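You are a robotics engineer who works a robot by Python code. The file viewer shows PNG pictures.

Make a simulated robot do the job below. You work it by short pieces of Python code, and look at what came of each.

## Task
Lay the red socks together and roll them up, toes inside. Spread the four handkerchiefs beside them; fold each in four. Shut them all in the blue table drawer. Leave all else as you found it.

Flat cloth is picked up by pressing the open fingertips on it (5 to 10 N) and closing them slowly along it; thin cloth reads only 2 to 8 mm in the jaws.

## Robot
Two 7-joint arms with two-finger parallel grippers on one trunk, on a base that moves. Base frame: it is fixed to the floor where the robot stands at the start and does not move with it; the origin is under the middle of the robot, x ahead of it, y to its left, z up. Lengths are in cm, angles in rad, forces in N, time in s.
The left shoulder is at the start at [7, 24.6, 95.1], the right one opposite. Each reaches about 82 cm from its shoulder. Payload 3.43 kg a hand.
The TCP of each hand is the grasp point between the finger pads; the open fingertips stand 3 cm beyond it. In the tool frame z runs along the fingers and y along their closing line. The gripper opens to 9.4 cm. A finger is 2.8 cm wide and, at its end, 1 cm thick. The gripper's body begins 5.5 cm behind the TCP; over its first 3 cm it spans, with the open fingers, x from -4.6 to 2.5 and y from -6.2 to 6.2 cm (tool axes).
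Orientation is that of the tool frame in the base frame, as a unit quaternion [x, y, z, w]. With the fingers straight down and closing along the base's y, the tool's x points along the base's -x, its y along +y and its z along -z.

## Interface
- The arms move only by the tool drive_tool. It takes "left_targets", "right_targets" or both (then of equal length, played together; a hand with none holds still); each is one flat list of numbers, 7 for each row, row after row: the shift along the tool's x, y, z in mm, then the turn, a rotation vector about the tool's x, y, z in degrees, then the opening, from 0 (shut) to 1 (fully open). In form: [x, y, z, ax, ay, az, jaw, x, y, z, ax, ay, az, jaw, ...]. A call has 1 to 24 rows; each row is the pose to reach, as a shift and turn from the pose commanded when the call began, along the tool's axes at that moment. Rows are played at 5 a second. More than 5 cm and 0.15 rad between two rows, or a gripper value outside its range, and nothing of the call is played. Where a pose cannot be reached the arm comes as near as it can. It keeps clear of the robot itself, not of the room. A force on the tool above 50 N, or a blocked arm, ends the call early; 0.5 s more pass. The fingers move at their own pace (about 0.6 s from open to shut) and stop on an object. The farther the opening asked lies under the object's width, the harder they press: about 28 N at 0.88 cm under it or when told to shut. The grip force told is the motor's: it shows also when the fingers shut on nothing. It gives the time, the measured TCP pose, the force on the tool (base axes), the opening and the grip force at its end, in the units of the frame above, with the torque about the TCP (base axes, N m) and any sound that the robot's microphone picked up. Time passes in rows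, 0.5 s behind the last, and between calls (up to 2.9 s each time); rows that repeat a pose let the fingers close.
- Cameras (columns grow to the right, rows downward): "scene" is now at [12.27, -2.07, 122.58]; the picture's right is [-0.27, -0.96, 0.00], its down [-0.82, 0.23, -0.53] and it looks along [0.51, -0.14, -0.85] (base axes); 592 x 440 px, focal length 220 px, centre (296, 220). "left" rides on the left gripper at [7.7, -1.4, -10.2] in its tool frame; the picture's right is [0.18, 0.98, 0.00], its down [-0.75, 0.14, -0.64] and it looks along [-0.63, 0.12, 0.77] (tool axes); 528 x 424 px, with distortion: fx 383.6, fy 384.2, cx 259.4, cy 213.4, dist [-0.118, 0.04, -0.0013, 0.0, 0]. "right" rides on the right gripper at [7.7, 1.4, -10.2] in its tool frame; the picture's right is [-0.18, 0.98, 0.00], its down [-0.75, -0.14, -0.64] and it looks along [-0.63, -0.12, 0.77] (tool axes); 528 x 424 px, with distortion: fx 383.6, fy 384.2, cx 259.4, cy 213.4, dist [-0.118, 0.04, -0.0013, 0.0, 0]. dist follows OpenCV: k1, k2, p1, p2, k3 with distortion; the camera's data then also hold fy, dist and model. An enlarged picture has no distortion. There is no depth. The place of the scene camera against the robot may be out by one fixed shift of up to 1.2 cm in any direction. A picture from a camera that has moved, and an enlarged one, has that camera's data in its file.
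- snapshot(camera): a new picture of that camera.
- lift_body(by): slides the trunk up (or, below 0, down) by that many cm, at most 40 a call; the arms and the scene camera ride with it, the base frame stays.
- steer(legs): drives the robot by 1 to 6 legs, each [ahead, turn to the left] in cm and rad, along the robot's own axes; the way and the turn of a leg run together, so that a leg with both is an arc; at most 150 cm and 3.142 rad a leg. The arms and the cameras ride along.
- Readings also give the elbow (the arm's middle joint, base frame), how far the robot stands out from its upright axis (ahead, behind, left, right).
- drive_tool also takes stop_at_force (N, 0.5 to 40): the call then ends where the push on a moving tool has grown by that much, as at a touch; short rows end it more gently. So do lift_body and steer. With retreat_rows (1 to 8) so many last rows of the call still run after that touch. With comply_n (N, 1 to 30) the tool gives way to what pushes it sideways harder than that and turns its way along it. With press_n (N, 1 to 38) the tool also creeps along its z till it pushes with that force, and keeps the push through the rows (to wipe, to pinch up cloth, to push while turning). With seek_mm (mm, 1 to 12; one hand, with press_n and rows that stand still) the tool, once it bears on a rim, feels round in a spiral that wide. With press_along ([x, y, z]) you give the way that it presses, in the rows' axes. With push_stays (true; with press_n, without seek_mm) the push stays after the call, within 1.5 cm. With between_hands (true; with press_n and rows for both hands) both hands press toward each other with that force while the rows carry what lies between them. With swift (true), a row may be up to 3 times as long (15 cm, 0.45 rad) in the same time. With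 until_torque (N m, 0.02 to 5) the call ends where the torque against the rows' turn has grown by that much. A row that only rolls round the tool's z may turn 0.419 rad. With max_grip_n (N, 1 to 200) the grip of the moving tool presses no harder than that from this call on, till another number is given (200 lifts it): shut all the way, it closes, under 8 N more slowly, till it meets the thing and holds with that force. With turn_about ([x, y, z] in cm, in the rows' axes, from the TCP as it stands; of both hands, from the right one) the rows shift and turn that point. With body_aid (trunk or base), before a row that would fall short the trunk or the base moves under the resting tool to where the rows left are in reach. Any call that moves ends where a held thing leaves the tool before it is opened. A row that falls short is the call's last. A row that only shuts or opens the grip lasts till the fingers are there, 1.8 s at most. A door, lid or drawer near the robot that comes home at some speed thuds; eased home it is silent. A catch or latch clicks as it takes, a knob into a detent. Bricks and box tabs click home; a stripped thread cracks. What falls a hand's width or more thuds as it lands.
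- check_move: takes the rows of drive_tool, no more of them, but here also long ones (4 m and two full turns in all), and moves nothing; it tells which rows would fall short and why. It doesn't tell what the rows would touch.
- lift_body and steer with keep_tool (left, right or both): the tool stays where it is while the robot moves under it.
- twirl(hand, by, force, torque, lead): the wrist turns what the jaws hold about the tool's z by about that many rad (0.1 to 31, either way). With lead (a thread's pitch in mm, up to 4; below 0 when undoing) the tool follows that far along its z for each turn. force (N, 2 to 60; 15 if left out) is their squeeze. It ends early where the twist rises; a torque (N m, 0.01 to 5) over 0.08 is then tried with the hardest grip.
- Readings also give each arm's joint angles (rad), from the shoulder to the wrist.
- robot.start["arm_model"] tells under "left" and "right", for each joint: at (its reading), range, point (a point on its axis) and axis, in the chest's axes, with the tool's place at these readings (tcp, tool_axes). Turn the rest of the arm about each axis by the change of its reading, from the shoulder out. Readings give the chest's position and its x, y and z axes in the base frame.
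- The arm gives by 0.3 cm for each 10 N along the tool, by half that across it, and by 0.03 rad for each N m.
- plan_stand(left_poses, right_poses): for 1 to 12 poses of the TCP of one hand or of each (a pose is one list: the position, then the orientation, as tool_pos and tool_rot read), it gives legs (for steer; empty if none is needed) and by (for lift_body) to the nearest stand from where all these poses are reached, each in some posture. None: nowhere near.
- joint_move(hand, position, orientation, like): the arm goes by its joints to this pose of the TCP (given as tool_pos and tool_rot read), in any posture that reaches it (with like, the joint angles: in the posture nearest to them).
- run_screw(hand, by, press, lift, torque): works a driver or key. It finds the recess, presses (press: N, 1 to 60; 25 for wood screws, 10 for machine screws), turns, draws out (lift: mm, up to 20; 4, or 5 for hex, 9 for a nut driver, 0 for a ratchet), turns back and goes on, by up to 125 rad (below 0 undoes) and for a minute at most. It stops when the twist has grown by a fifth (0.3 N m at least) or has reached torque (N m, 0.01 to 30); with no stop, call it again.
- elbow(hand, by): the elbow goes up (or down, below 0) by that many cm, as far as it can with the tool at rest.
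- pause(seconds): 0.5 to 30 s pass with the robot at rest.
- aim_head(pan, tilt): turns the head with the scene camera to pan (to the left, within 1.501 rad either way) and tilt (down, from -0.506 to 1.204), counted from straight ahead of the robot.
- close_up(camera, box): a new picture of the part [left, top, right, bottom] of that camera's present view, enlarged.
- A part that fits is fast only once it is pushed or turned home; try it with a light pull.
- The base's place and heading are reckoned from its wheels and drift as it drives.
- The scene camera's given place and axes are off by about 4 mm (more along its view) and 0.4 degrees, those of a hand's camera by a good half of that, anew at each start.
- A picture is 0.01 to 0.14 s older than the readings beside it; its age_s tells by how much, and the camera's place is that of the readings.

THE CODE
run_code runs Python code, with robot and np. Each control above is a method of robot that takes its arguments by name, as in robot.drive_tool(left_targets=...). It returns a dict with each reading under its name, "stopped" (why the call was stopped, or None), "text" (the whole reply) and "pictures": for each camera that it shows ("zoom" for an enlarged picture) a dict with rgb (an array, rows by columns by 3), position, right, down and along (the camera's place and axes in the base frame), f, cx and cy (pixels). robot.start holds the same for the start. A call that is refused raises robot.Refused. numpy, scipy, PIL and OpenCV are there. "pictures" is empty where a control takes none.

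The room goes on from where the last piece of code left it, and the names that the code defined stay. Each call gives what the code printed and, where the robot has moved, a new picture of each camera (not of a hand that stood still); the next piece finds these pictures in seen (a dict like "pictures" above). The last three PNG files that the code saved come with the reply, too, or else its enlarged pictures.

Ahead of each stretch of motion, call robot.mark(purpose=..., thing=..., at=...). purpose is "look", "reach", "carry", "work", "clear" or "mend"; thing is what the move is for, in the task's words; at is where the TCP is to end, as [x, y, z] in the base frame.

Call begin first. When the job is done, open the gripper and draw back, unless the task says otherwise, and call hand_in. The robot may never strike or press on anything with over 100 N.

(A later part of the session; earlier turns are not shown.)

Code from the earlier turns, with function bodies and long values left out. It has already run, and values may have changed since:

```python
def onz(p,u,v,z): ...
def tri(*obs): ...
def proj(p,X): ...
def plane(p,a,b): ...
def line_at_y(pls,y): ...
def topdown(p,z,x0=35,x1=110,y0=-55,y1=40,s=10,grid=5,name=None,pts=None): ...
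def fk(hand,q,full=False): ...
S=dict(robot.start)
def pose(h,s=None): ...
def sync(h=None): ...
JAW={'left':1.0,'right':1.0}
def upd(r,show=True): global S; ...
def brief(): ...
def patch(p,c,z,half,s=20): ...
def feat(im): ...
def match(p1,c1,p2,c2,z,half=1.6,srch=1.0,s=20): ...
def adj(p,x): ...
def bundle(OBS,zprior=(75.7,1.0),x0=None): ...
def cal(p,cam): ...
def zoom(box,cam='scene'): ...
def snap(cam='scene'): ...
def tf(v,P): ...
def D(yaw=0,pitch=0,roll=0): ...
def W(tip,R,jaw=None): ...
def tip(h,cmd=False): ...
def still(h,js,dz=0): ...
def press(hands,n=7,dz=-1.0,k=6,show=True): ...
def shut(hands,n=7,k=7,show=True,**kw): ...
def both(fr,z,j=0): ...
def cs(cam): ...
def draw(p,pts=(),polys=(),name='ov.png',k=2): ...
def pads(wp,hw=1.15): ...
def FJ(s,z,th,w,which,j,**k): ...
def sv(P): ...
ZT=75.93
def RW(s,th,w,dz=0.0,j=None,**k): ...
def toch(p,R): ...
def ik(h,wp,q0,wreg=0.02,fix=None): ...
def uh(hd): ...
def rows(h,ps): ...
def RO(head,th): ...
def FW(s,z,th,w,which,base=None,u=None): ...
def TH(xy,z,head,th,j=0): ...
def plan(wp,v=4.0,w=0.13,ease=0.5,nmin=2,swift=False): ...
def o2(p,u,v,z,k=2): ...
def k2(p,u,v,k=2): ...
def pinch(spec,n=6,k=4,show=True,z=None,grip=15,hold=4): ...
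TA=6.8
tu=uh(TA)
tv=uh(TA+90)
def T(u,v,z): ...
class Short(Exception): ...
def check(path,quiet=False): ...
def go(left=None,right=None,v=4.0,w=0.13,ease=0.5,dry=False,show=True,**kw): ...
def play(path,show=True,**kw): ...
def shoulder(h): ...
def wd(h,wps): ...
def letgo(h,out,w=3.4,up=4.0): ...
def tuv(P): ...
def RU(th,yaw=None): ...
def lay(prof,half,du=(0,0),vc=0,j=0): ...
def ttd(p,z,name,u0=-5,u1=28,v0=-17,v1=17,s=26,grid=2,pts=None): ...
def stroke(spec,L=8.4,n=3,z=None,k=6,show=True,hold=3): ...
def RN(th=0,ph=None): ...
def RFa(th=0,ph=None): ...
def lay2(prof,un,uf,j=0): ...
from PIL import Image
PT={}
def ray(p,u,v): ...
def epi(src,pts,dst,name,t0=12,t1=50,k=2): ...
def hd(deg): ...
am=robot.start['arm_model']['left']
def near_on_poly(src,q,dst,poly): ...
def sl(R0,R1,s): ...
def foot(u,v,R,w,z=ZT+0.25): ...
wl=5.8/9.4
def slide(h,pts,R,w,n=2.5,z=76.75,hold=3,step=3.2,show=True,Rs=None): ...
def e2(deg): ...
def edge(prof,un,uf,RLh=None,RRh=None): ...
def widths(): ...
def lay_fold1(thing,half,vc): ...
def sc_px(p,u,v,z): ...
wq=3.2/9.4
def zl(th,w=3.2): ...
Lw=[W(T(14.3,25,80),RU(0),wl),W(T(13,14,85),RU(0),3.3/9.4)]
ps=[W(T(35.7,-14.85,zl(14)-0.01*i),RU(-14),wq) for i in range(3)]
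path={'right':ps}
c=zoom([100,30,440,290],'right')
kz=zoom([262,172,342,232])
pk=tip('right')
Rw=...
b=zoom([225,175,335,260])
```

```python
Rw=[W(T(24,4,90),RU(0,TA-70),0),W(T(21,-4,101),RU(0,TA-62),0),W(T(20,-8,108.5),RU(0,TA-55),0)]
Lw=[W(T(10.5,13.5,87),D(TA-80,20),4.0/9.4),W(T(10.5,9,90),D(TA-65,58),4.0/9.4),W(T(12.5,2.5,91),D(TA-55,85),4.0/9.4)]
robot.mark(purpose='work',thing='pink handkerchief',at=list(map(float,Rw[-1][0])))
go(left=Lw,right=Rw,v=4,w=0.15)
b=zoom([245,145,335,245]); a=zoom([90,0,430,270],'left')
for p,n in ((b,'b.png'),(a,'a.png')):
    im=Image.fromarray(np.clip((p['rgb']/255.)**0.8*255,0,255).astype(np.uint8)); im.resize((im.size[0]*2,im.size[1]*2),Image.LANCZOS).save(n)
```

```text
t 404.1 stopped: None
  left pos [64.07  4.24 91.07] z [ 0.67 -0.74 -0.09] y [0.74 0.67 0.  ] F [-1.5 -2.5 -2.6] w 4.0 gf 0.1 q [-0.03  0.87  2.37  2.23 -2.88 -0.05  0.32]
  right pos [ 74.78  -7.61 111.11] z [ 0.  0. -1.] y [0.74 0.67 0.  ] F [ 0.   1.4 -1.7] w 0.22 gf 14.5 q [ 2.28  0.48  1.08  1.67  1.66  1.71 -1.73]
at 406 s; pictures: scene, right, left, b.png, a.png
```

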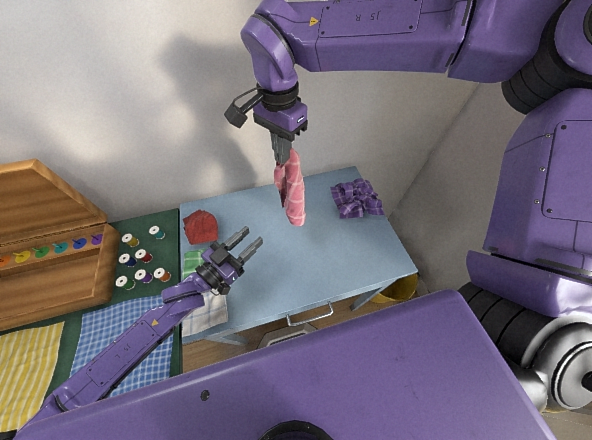

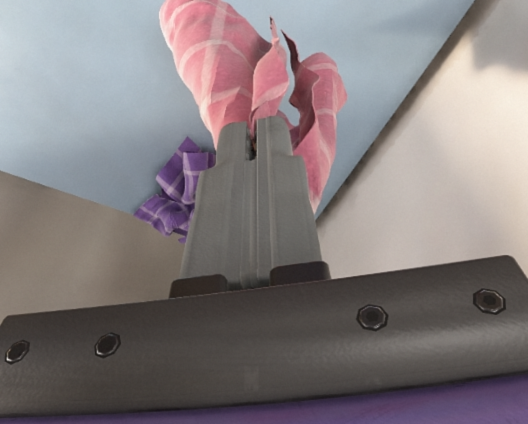

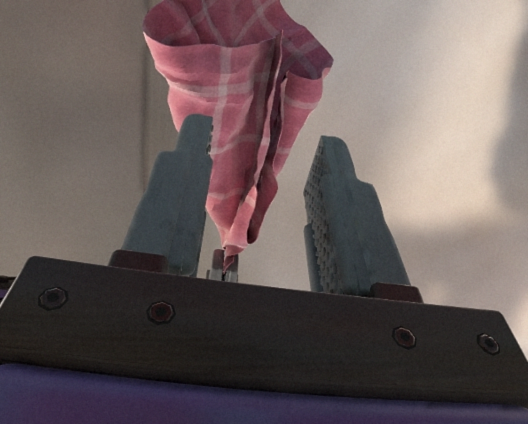

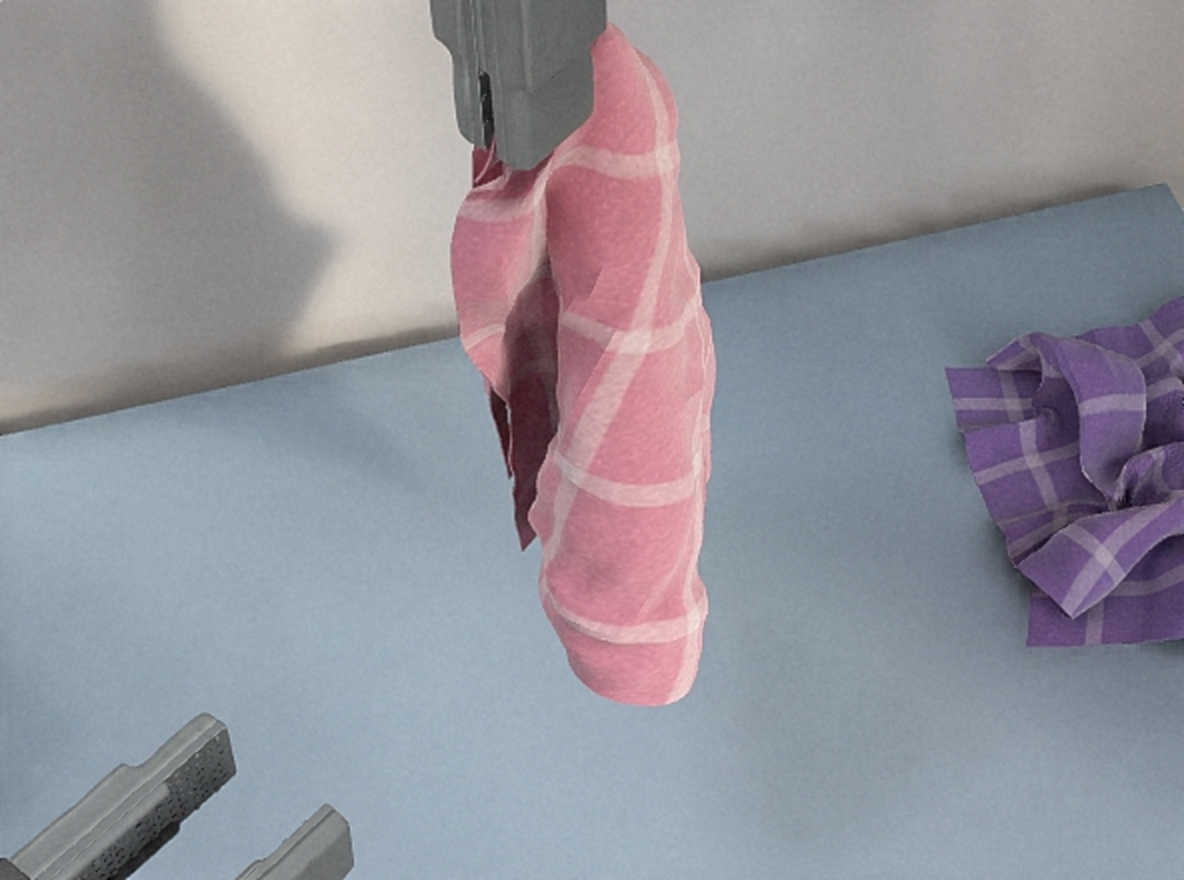

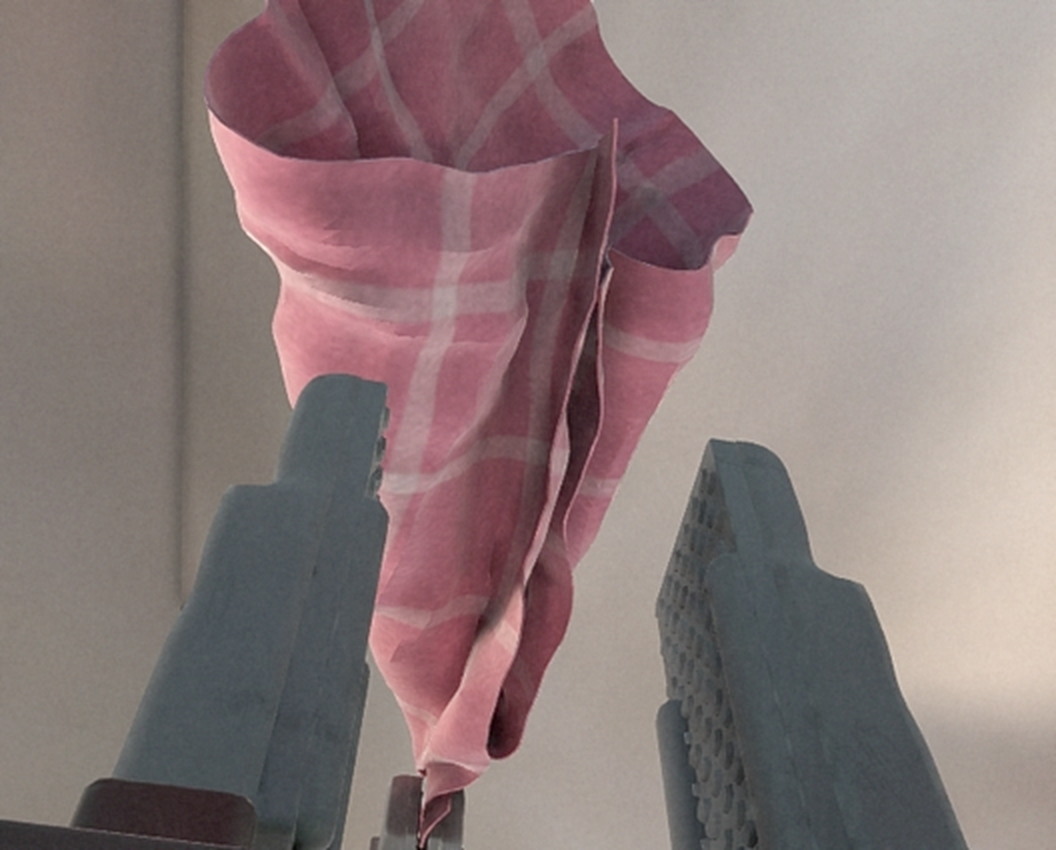

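```python
print(S['left_elbow'])
for k,o in {'A':((b,525,550),(a,616,120)),'B':((b,510,478),(a,609,252))}.items():
    P,res=tri(*[k2(*x) for x in o]); print(k,P,res,np.round(tuv(P),1)); PT[k]=P
c=zoom([150,0,360,170],'right')
epi(a,[(616,120),(612,200),(603,270),(609,252),(598,147),(460,168),(455,295),(560,263)],c,'e2.png',t0=16,t1=34)
epi(a,[(616,120),(612,200),(603,270),(609,252),(598,147),(460,168),(455,295),(560,263)],b,'e1.png',t0=16,t1=34)
```

```text
[28.4, 42.4, 96.7]
A [75.73 -6.53 87.98] [0.13, 0.13] [21.  -7.1 88. ]
B [76.6  -6.44 90.89] [0.06, 0.06] [21.9 -7.1 90.9]
at 407 s; pictures: e2.png, e1.png
```

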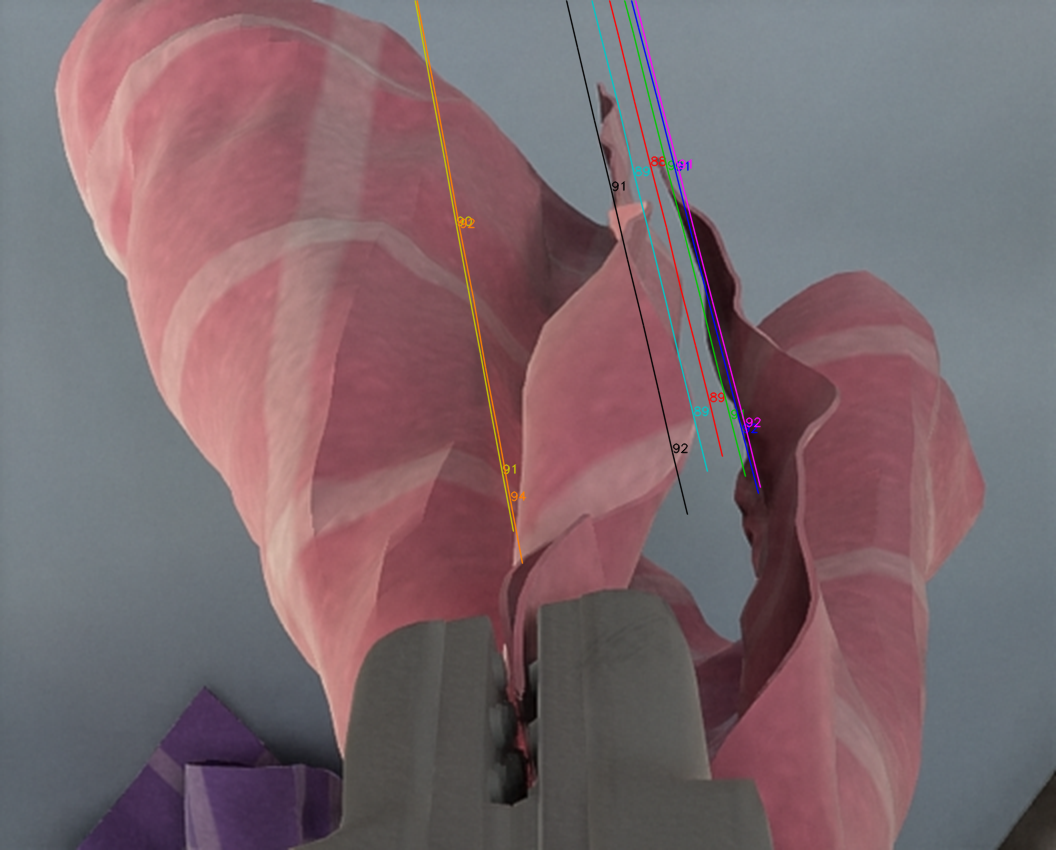

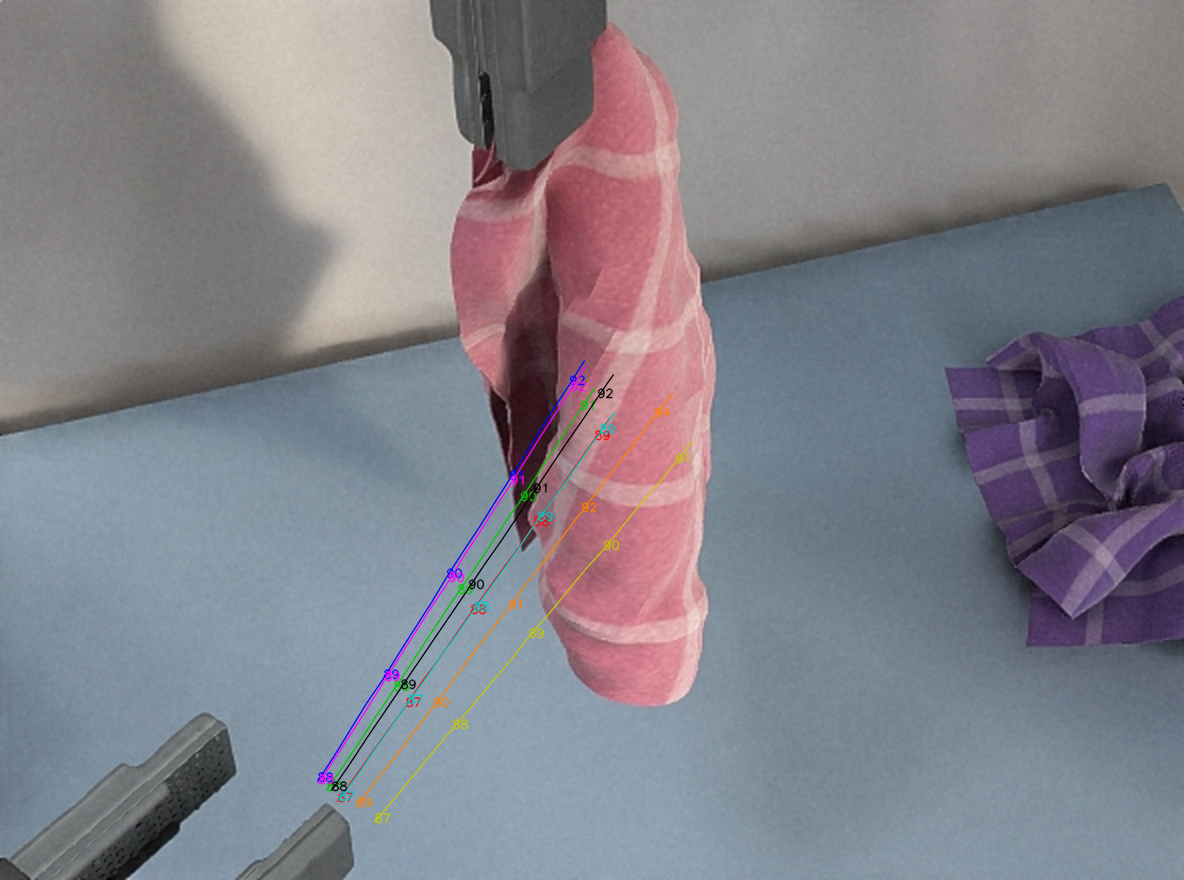

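```python
g=hd(-50); n_=hd(40)
Rr=D(TA-50,85); zt=Rr.apply([0,0,1])
G=PT['A']+g*1.6-n_*0.1+np.array([0,0,1.5])
RLf=D(TA,0,-42); print(RLf.apply([0,0,1]),RLf.apply([1,0,0]))
Lg=[W(G-zt*4.5,Rr,2.8/9.4),W(G,Rr,2.8/9.4)]
Ls=[W(T(15,-8,90.5),sl(Rr,RLf,0.3),0),W(T(7,-9.5,94),sl(Rr,RLf,0.65),0),W(T(1.0,-11,99),RLf,0)]
Rs=[W(T(20,-8.5,106),RU(0,TA-65),0),W(T(19.6,-9.5,103),RU(0,TA-78),0),W(T(19.3,-10.5,99),RU(0),0)]
Ld=[W(T(1,-5,92.5),RLf,0),W(T(1,3,84.5),RLf,0),W(T(1,10,77.2),RLf,0)]
r=go(left=Lg,v=3,w=0.15,dry=True)
r=go(left=Lg+Ls+Ld,v=8,w=0.3,dry=True,swift=True)
for l,r_ in zip(Ls,Rs): print(np.linalg.norm((l[0]+l[1].apply([0,0,3]))-(r_[0]+r_[1].apply([0,0,3]))))
print(np.linalg.norm(G-tip('right')))
print(am['range'])
```

```text
[ 0.08 -0.66 -0.74] [-0.99 -0.12  0.  ]
6 rows: every row is in reach
12 rows: every row is in reach
16.29417073680032
15.484185480676734
18.306829326784033
18.746324418285067
[[-1.15192, 2.96706], [-0.40143, 2.56563], [-2.56563, 2.56563], [0.03491, 2.51327], [-2.86234, 2.86234], [-2.86234, 2.86234], [-3.00197, 3.00197]]
at 407 s; pictures: scene
```

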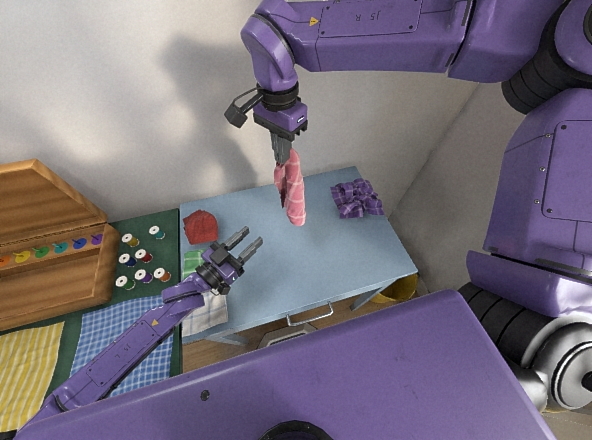

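```python
robot.mark(purpose='reach',thing='pink handkerchief',at=list(map(float,Lg[-1][0])))
go(left=Lg,v=[3,1.4],w=0.12,show=False)
a0=zoom([170,40,370,200],'left')
r=robot.drive_tool(left_targets=[0,0,0,0,0,0,0]*4,max_grip_n=15); upd(r,True); JAW['left']=0.0
a2=zoom([170,40,370,200],'left'); b2=zoom([265,185,305,220])
for p,n in ((a0,'a0.png'),(b2,'b.png'),(a2,'a.png')):
    im=Image.fromarray(np.clip((p['rgb']/255.)**0.7*255,0,255).astype(np.uint8)); im.resize((im.size[0]*3//2,im.size[1]*3//2),Image.LANCZOS).save(n)
```

```text
t 411.7 stopped: None
  left pos [74.61 -5.67 89.62] z [ 0.72 -0.69 -0.08] y [0.69 0.73 0.  ] F [-1.8 -2.9 -2.8] w 0.18 gf 14.2 q [ 0.18  0.31  2.33  1.81 -2.65 -0.25 -0.03]
  right pos [ 74.79  -7.7  111.09] z [ 0.  0. -1.] y [0.74 0.67 0.  ] F [-0.3  1.4 -0.8] w 0.22 gf 14.4 q [ 2.28  0.49  1.08  1.67  1.66  1.7  -1.73]
at 412 s; pictures: scene, left, a0.png, b.png, a.png
```

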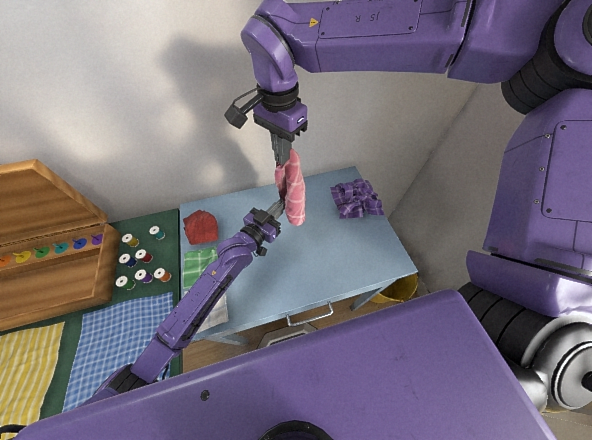

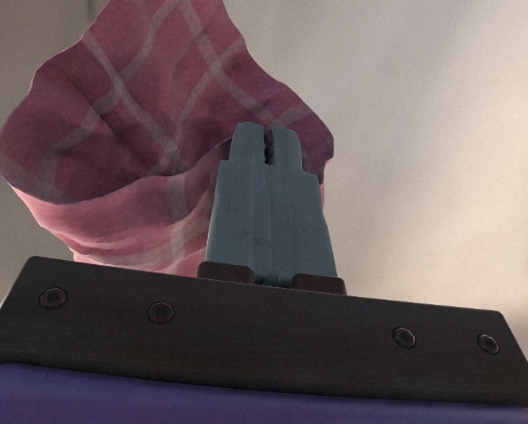

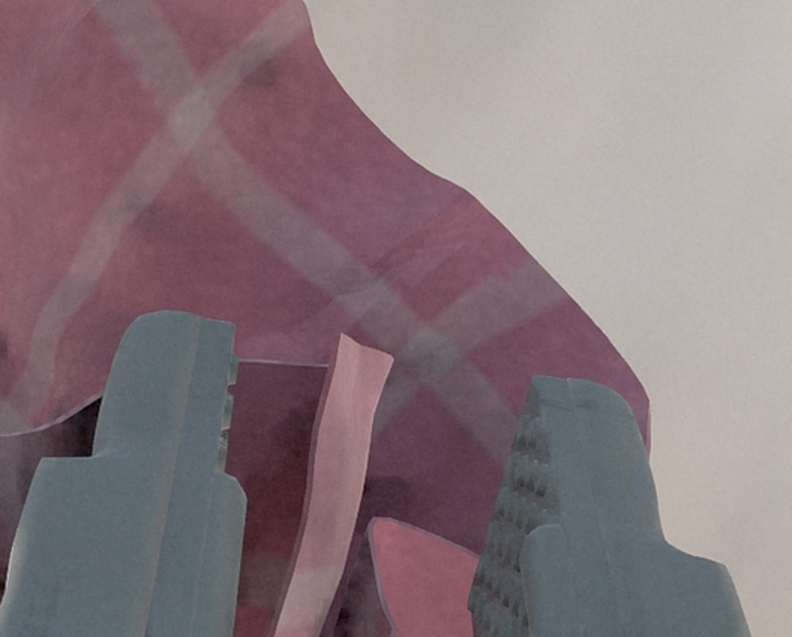

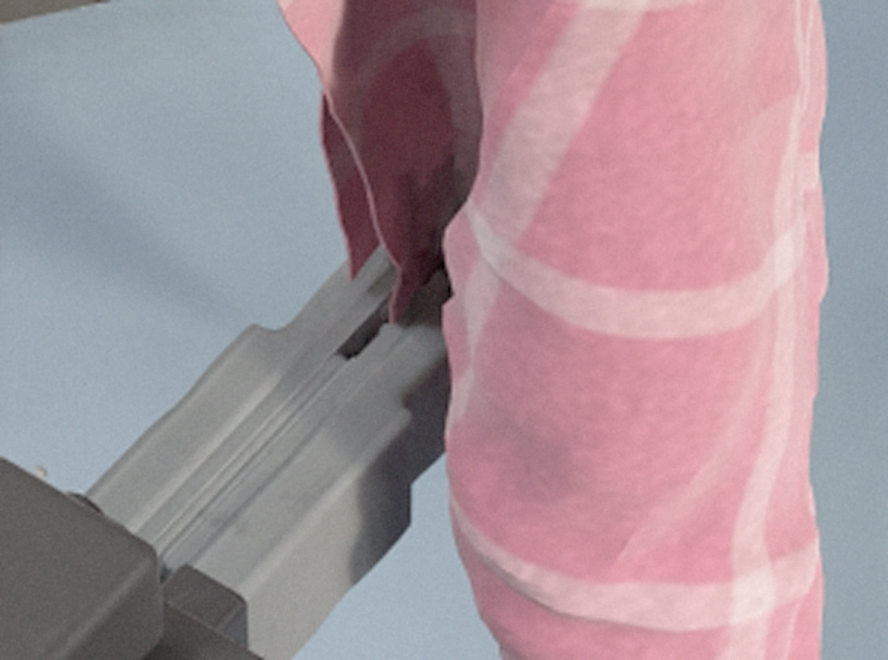

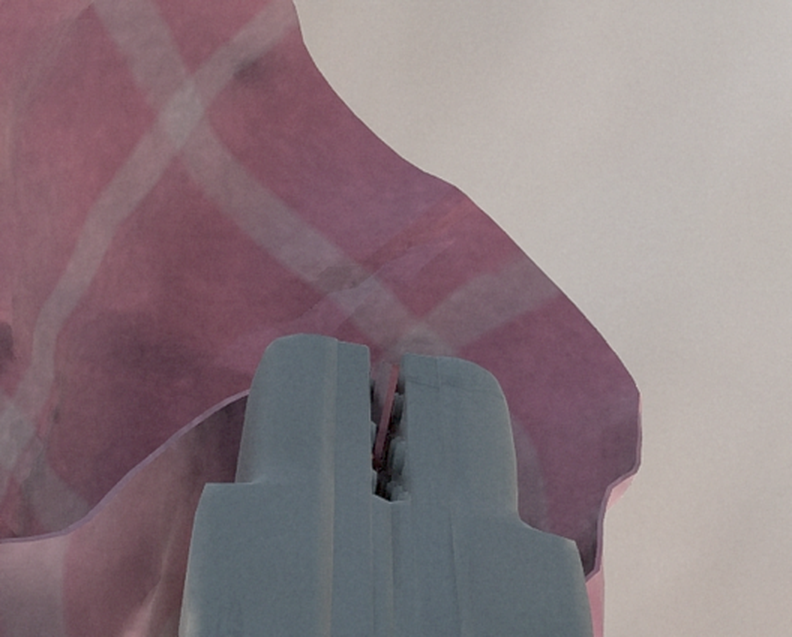

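```python
Ls=[W(T(15,-8,90.5),sl(Rr,RLf,0.3),0),W(T(7,-9.7,94),sl(Rr,RLf,0.65),0),W(T(0.6,-11.3,99.5),RLf,0)]
Rs=[W(T(20,-8.5,107),RU(0,TA-65),0),W(T(19.6,-9.5,104.5),RU(0,TA-78),0),W(T(19.2,-10.8,99.5),RU(0),0)]
robot.mark(purpose='work',thing='pink handkerchief',at=list(map(float,Ls[-1][0])))
go(left=Ls,right=Rs,v=3.5,w=0.15)
a=zoom([0,0,528,330],'left'); c=zoom([0,0,420,320],'right')
Image.fromarray(a['rgb']).resize((1056,850),Image.LANCZOS).save('a.png'); Image.fromarray(c['rgb']).resize((1056,850),Image.LANCZOS).save('c.png')
```

```text
12 rows: left hand would fall short: row 11 (row 11: the arm would meet the robot's body; short by 1.8 cm and 0.122 rad; another posture of the arm reaches the last pose; with body_aid the robot looks for a place from which the rows are in reach)
Traceback (most recent call last):
  File "code153", line 4, in <module>
    go(left=Ls,right=Rs,v=3.5,w=0.15)
    ~~^^^^^^^^^^^^^^^^^^^^^^^^^^^^^^^
  File "code56", line 13, in go
    if not check(path,True)['ok']: raise Short('path not in reach')
                                   ^^^^^^^^^^^^^^^^^^^^^^^^^^^^^^^^
Short: path not in reach
at 412 s; pictures: scene
```

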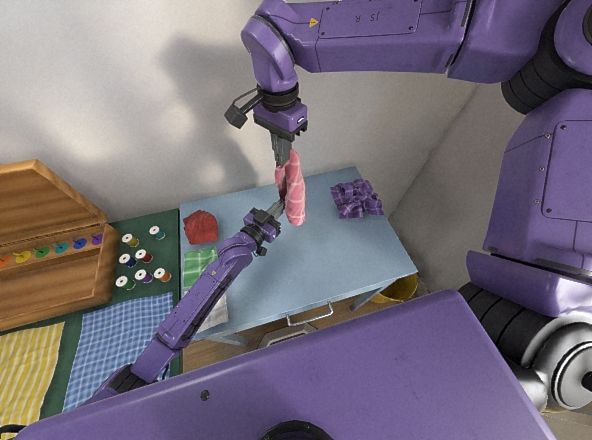

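```python
Ls=[W(T(16,-8,90.5),sl(Rr,RLf,0.35),0),W(T(9.5,-9.7,94),sl(Rr,RLf,0.75),0),W(T(4.0,-11.3,99.5),RLf,0)]
Rs=[W(T(21,-8.5,107),RU(0,TA-65),0),W(T(22,-9.5,104.5),RU(0,TA-78),0),W(T(22.6,-10.8,99.5),RU(0),0)]
robot.mark(purpose='work',thing='pink handkerchief',at=list(map(float,Ls[-1][0])))
go(left=Ls,right=Rs,v=3.5,w=0.15)
print(S['left_elbow'])
a=zoom([0,0,528,330],'left'); c=zoom([0,0,420,320],'right')
Image.fromarray(a['rgb']).resize((1056,850),Image.LANCZOS).save('a.png'); Image.fromarray(c['rgb']).resize((1056,850),Image.LANCZOS).save('c.png')
```

```text
t 414.7 stopped: None
  left pos [ 58.93 -10.77 101.52] z [ 0.08 -0.66 -0.74] y [-0.08  0.74 -0.67] F [ 1.  -0.1  0.4] w 0.18 gf 14.1 q [ 0.57  0.12  2.28  2.18 -1.58 -2.01  2.05]
  right pos [ 77.66 -10.11 102.03] z [ 0. -0. -1.] y [0.99 0.12 0.  ] F [ 0.   1.1 -0.8] w 0.22 gf 14.3 q [ 2.13  0.52  0.99  1.67  1.59  1.51 -1.08]
[46.2, 24.6, 93.7]
at 416 s; pictures: scene, right, left, a.png, c.png
```

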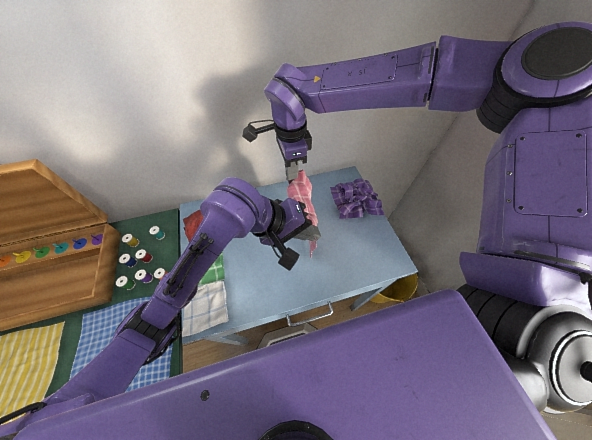

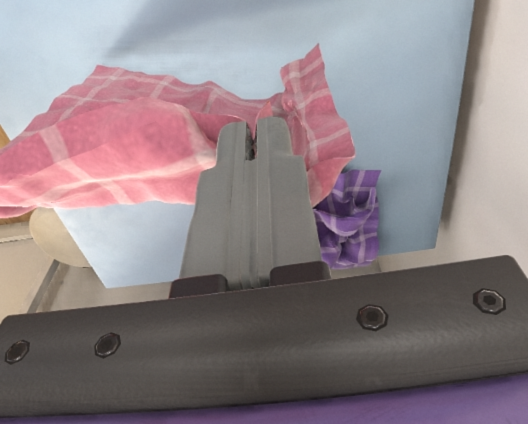

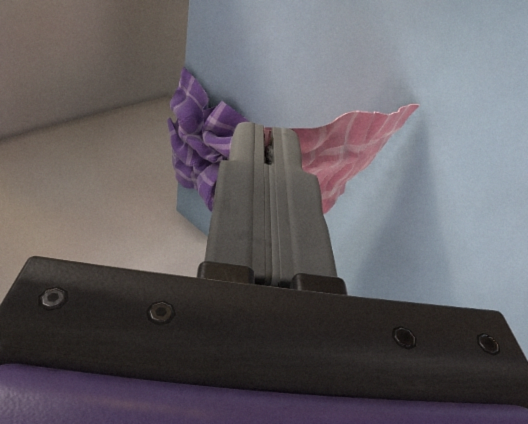

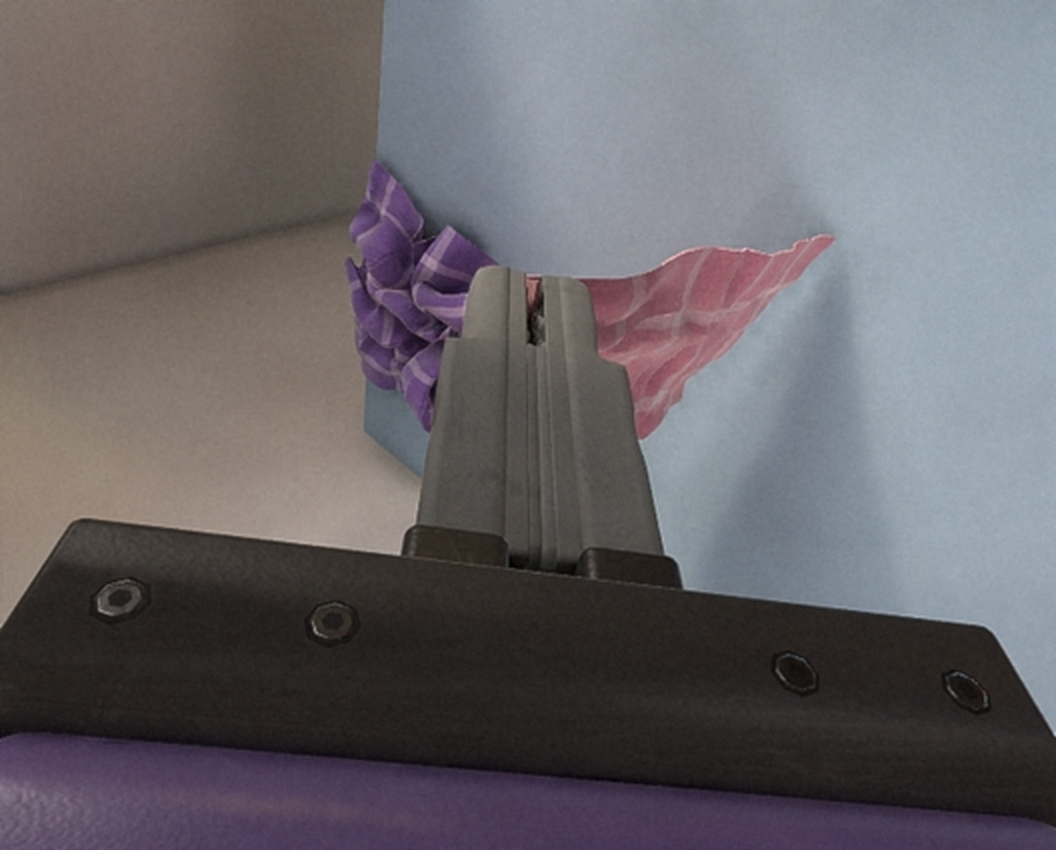

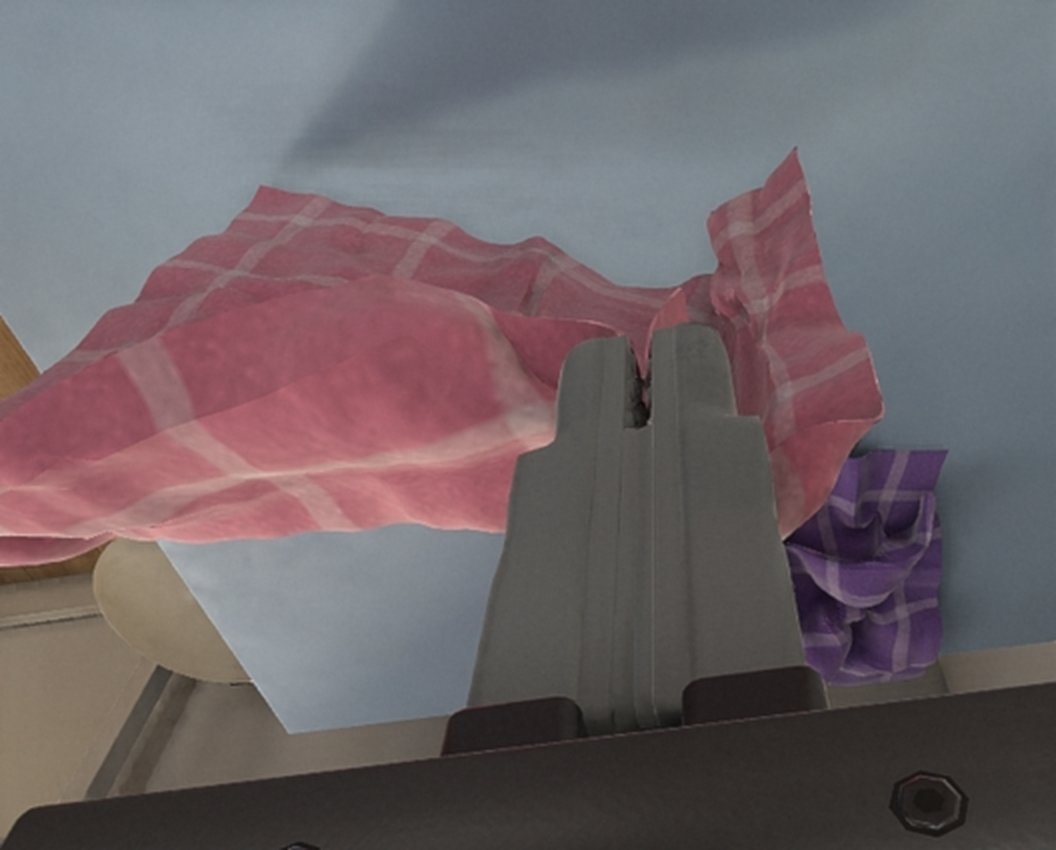

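```python
robot.mark(purpose='work',thing='pink handkerchief',at=list(map(float,pose('left')[0])))
r=robot.elbow(hand='left',by=25); upd(r,True); print(S['left_elbow'], r['text'][:200])
prof=[(-10.6,98.6),(-8.8,96.0),(-4.6,92.6),(3.2,84.2),(8.4,78.6),(10.6,76.3)]
Rw=[W(T(19.7+(1.2 if i==0 else 0),v_,z_),RU(0),0) for i,(v_,z_) in enumerate(prof)]
Lw=[W(T(0.5+(1.2 if i==0 else 0),v_-0.5,z_+(0.85 if i>=4 else 0.3)),RLf,0) for i,(v_,z_) in enumerate(prof)]
r=go(left=Lw,right=Rw,v=[2.5,2.5,3.5,3.5,3,1.5],w=0.15,dry=True)
```

```text
t 418.7 stopped: None
  left pos [ 58.92 -10.76 101.51] z [ 0.08 -0.66 -0.74] y [-0.08  0.74 -0.67] F [ 0.5 -0.4  0.8] w 0.18 gf 14.4 q [ 1.61  0.48  1.49  2.18 -1.48 -0.9   2.  ]
  right pos [ 77.67 -10.11 102.04] z [ 0. -0. -1.] y [0.99 0.13 0.  ] F [-0.4  1.4 -1. ] w 0.22 gf 14.5 q [ 2.12  0.52  0.99  1.67  1.59  1.51 -1.08]
[54.9, 35.2, 118.2] clock: 418.7
left_tool_pos: [58.92, -10.76, 101.51]
left_tool_rot: [-0.054, 0.932, -0.357, 0.024]
left_force: [0.5, -0.4, 0.8]
left_wrist_torque: [0.11, 0.07, 0.0]
left_grip_width: 0.18
left_finger_fo
13 rows: every row is in reach
at 419 s; pictures: scene
```

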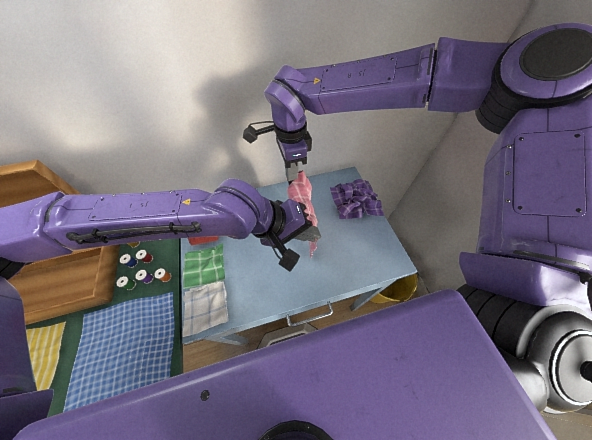

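```python
robot.mark(purpose='work',thing='pink handkerchief',at=list(map(float,Rw[-1][0])))
go(left=Lw,right=Rw,v=[2.5,2.5,3.5,3.5,3,1.5],w=0.15)
b=zoom([215,205,350,312])
Image.fromarray(b['rgb']).resize((1184,880),Image.LANCZOS).save('b.png')
```

```text
t 421.8 stopped: None
  left pos [52.99 10.08 79.15] z [ 0.08 -0.66 -0.75] y [-0.09  0.74 -0.67] F [ 0.5 -0.2  1. ] w 0.18 gf 14.1 q [ 1.31  1.14  0.98  2.25 -1.69 -0.42  1.07]
  right pos [72.23 10.8  79.06] z [ 0.  0. -1.] y [0.99 0.12 0.  ] F [0.8 0.3 3.3] w 0.22 gf 14.3 q [ 1.52 -0.18  0.99  1.07  1.48  1.24 -0.73]
at 422 s; pictures: scene, right, left, b.png
```

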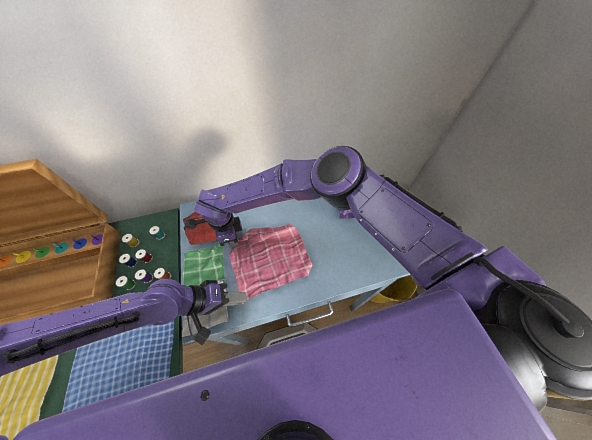

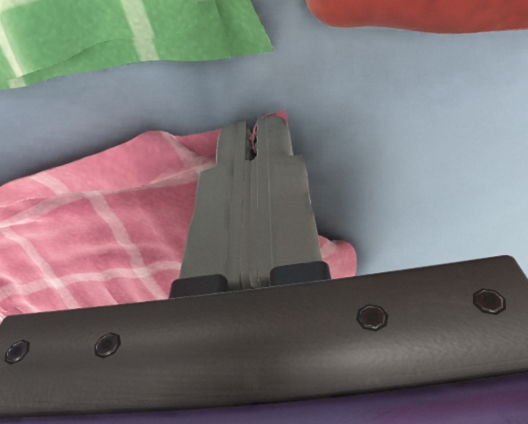

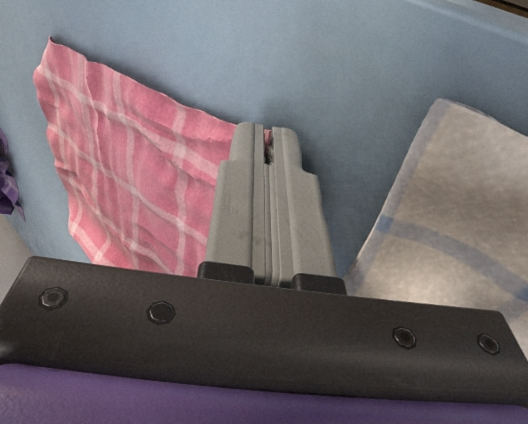

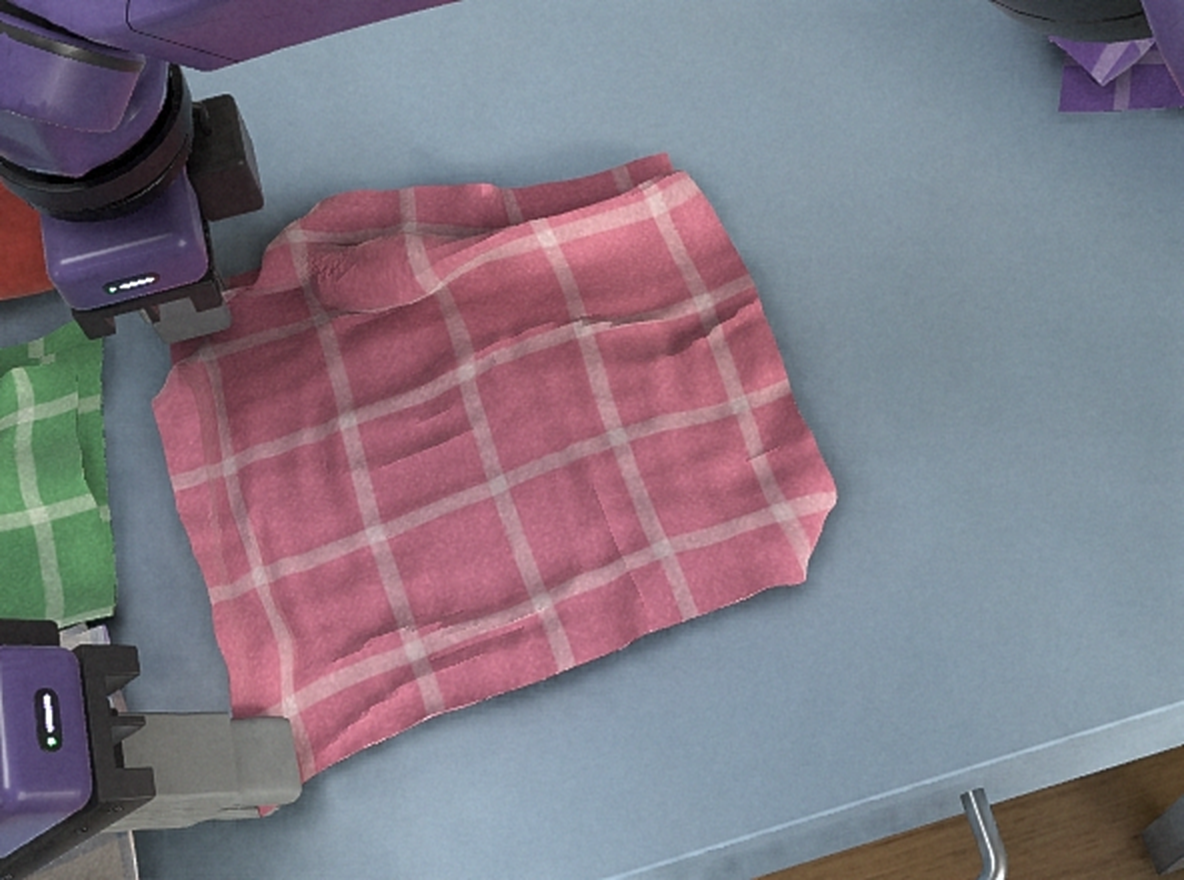

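```python
tl=tip('left',True); yl=-RLf.apply([0,1,0])
Ll=[W(tl+yl*0.45+tv*0.1,D(TA,0,-41),0.9/9.4),W(tl+yl*0.7+tv*1.5-tu*0.3,D(TA,0,-36),1.8/9.4),W(tl+yl*0.7+tv*2.9-tu*0.3+np.array([0,0,1.4]),D(TA,0,-28),2.2/9.4)]
Ll+=[W(T(4,14,84),D(TA-40,0,-12),3.4/9.4),W(T(10.5,15.5,84),RU(0),3.4/9.4)]
Rl=letgo('right',tu,3.4,3.5)
Rl+=[W(T(17,-3,85),RU(0),3.4/9.4),W(T(11,-16,84),RU(0),3.4/9.4)]
robot.mark(purpose='clear',thing='pink handkerchief',at=list(map(float,Rl[-1][0])))
go(left=Ll,right=Rl,v=[0.8,0.8,2,4,4],w=0.15)
b=zoom([222,210,338,312])
ttd(b,ZT+0.25,'m.png',u0=-4,u1=26,v0=-16,v1=16,s=30);
c=zoom([0,0,440,150],'right')
Image.fromarray(c['rgb']).resize((1056,850),Image.LANCZOS).save('c.png')
```

```text
t 426.0 stopped: None
  left pos [62.56 14.67 86.82] z [ 0. -0. -1.] y [0.99 0.12 0.  ] F [ 0.9  0.2 -0.1] w 3.48 gf 0.1 q [ 1.65  0.81  1.14  2.13 -1.31 -1.45  0.18]
  right pos [ 66.87 -16.7   86.56] z [ 0.  0. -1.] y [0.99 0.12 0.  ] F [-0.2  1.9 -0.9] w 3.37 gf 0.1 q [ 2.01  0.74  0.73  2.13  1.28  1.12 -0.64]
at 426 s; pictures: scene, right, left, m.png, c.png
```

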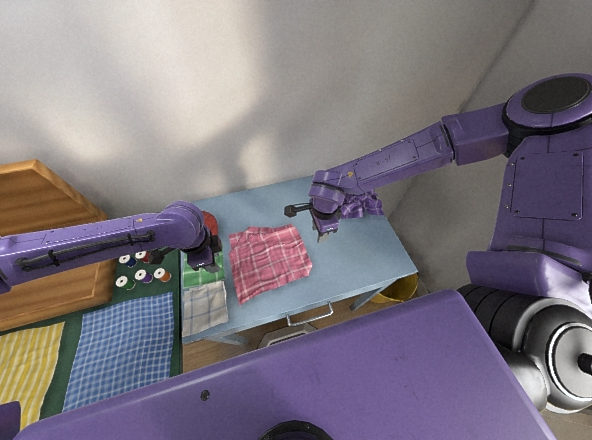

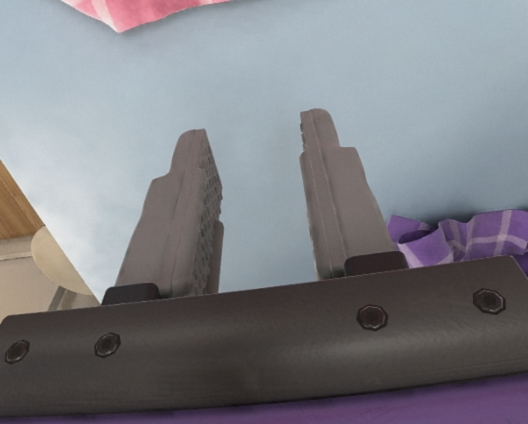

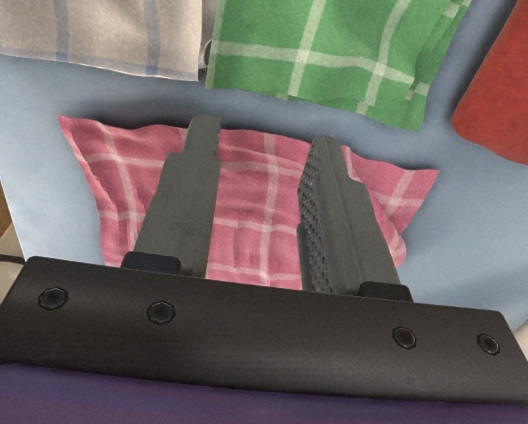

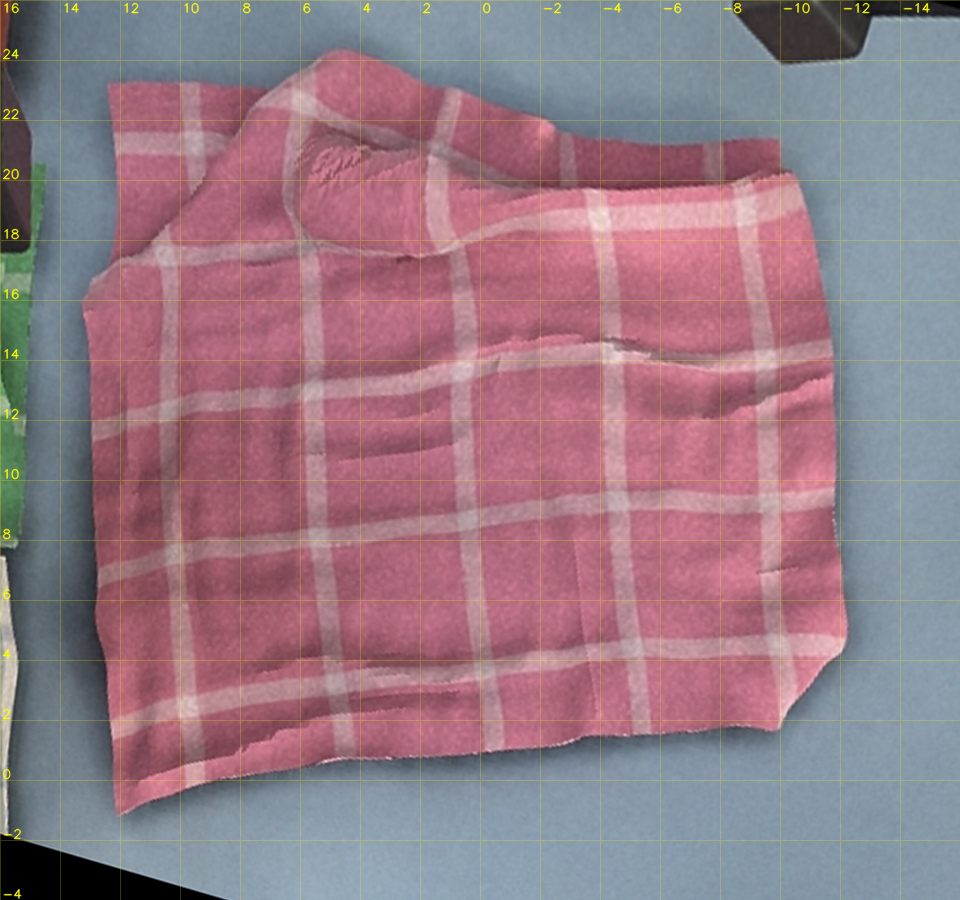

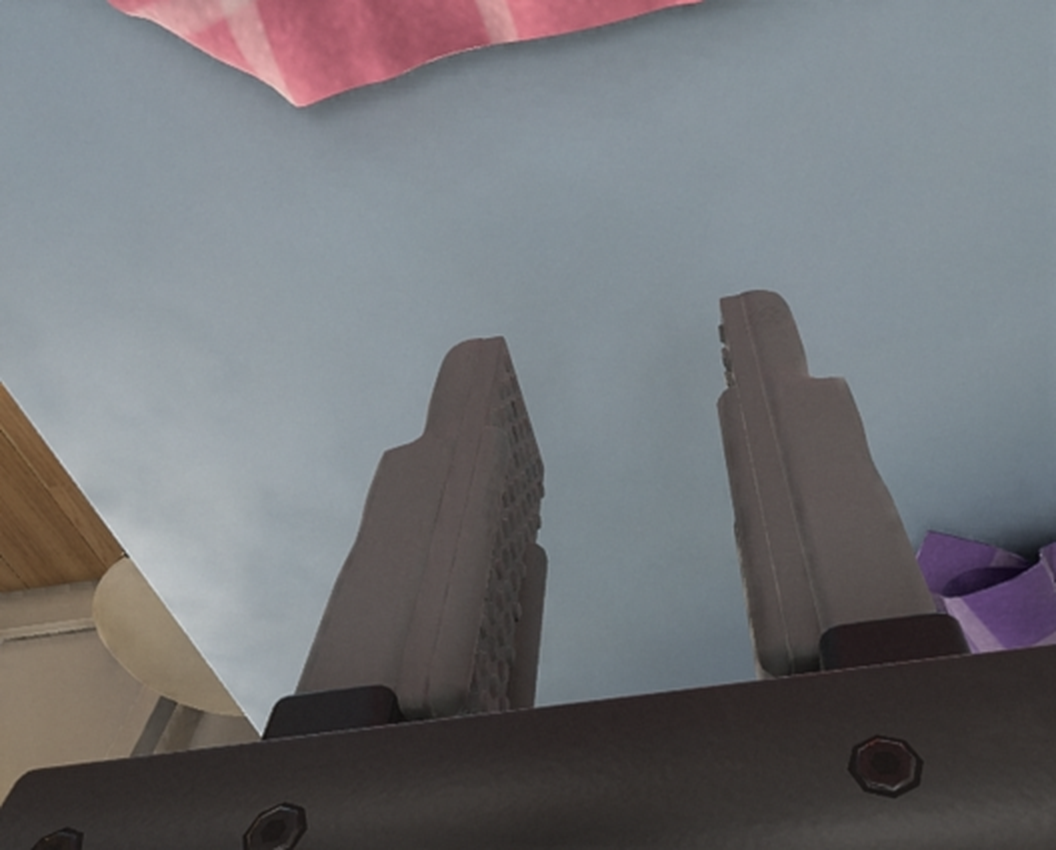

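```python
RS=D(TA-180,-12); RH=D(TA,0)
Lw=[W(T(8,5,83),D(TA-40),5/9.4),W(T(7,-5.5,79),RH,5/9.4),W(T(7,-6,76.75),RH,5/9.4)]
Rw=[W(T(18,-11,84),D(TA-140,-5),3.4/9.4),W(T(22.3,-6.9,79.2),RS,3.4/9.4),W(T(21.5,-6.8,76.95),RS,3.4/9.4)]
robot.mark(purpose='reach',thing='pink handkerchief',at=list(map(float,Rw[-1][0])))
go(left=Lw,right=Rw,v=[4,3.5,1.6],w=0.15,show=False)
c0=zoom([100,30,440,290],'right')
pl_=[W(T(7,-6,76.35-0.01*i),RH,5/9.4) for i in range(8)]
pr_=[W(T(21.5,-6.8,76.55-0.01*i),RS,3.4/9.4) for i in range(3)]+[W(T(21.5+5.0*s,-6.8-1.6*s,76.52),RS,3.4/9.4) for s in (0.12,0.36,0.64,0.88,1.0)]
path={'left':pl_,'right':pr_}
assert check(path,True)['ok']
robot.mark(purpose='work',thing='pink handkerchief',at=list(map(float,pr_[-1][0])))
play(path,True,press_n=3)
c=zoom([0,0,528,330],'right')
Image.fromarray(c0['rgb']).resize((792,638),Image.LANCZOS).save('c0.png'); Image.fromarray(c['rgb']).resize((1056,850),Image.LANCZOS).save('c.png')
```

```text
t 431.3 stopped: None
  left pos [61.55 -7.13 79.05] z [ 0.  0. -1.] y [-0.12  0.99  0.  ] F [ 0.3 -0.1  3.6] w 4.96 gf 0.1 q [ 1.53 -0.01  1.05  1.63 -1.3  -1.24  2.02]
  right pos [80.58 -7.34 79.24] z [ 0.2   0.02 -0.98] y [ 0.12 -0.99  0.  ] F [-0.1  0.8 -1.7] w 3.37 gf 0.0 q [1.59 0.38 0.97 1.48 1.14 1.05 0.92]
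at 431 s; pictures: scene, right, left, c0.png, c.png
```

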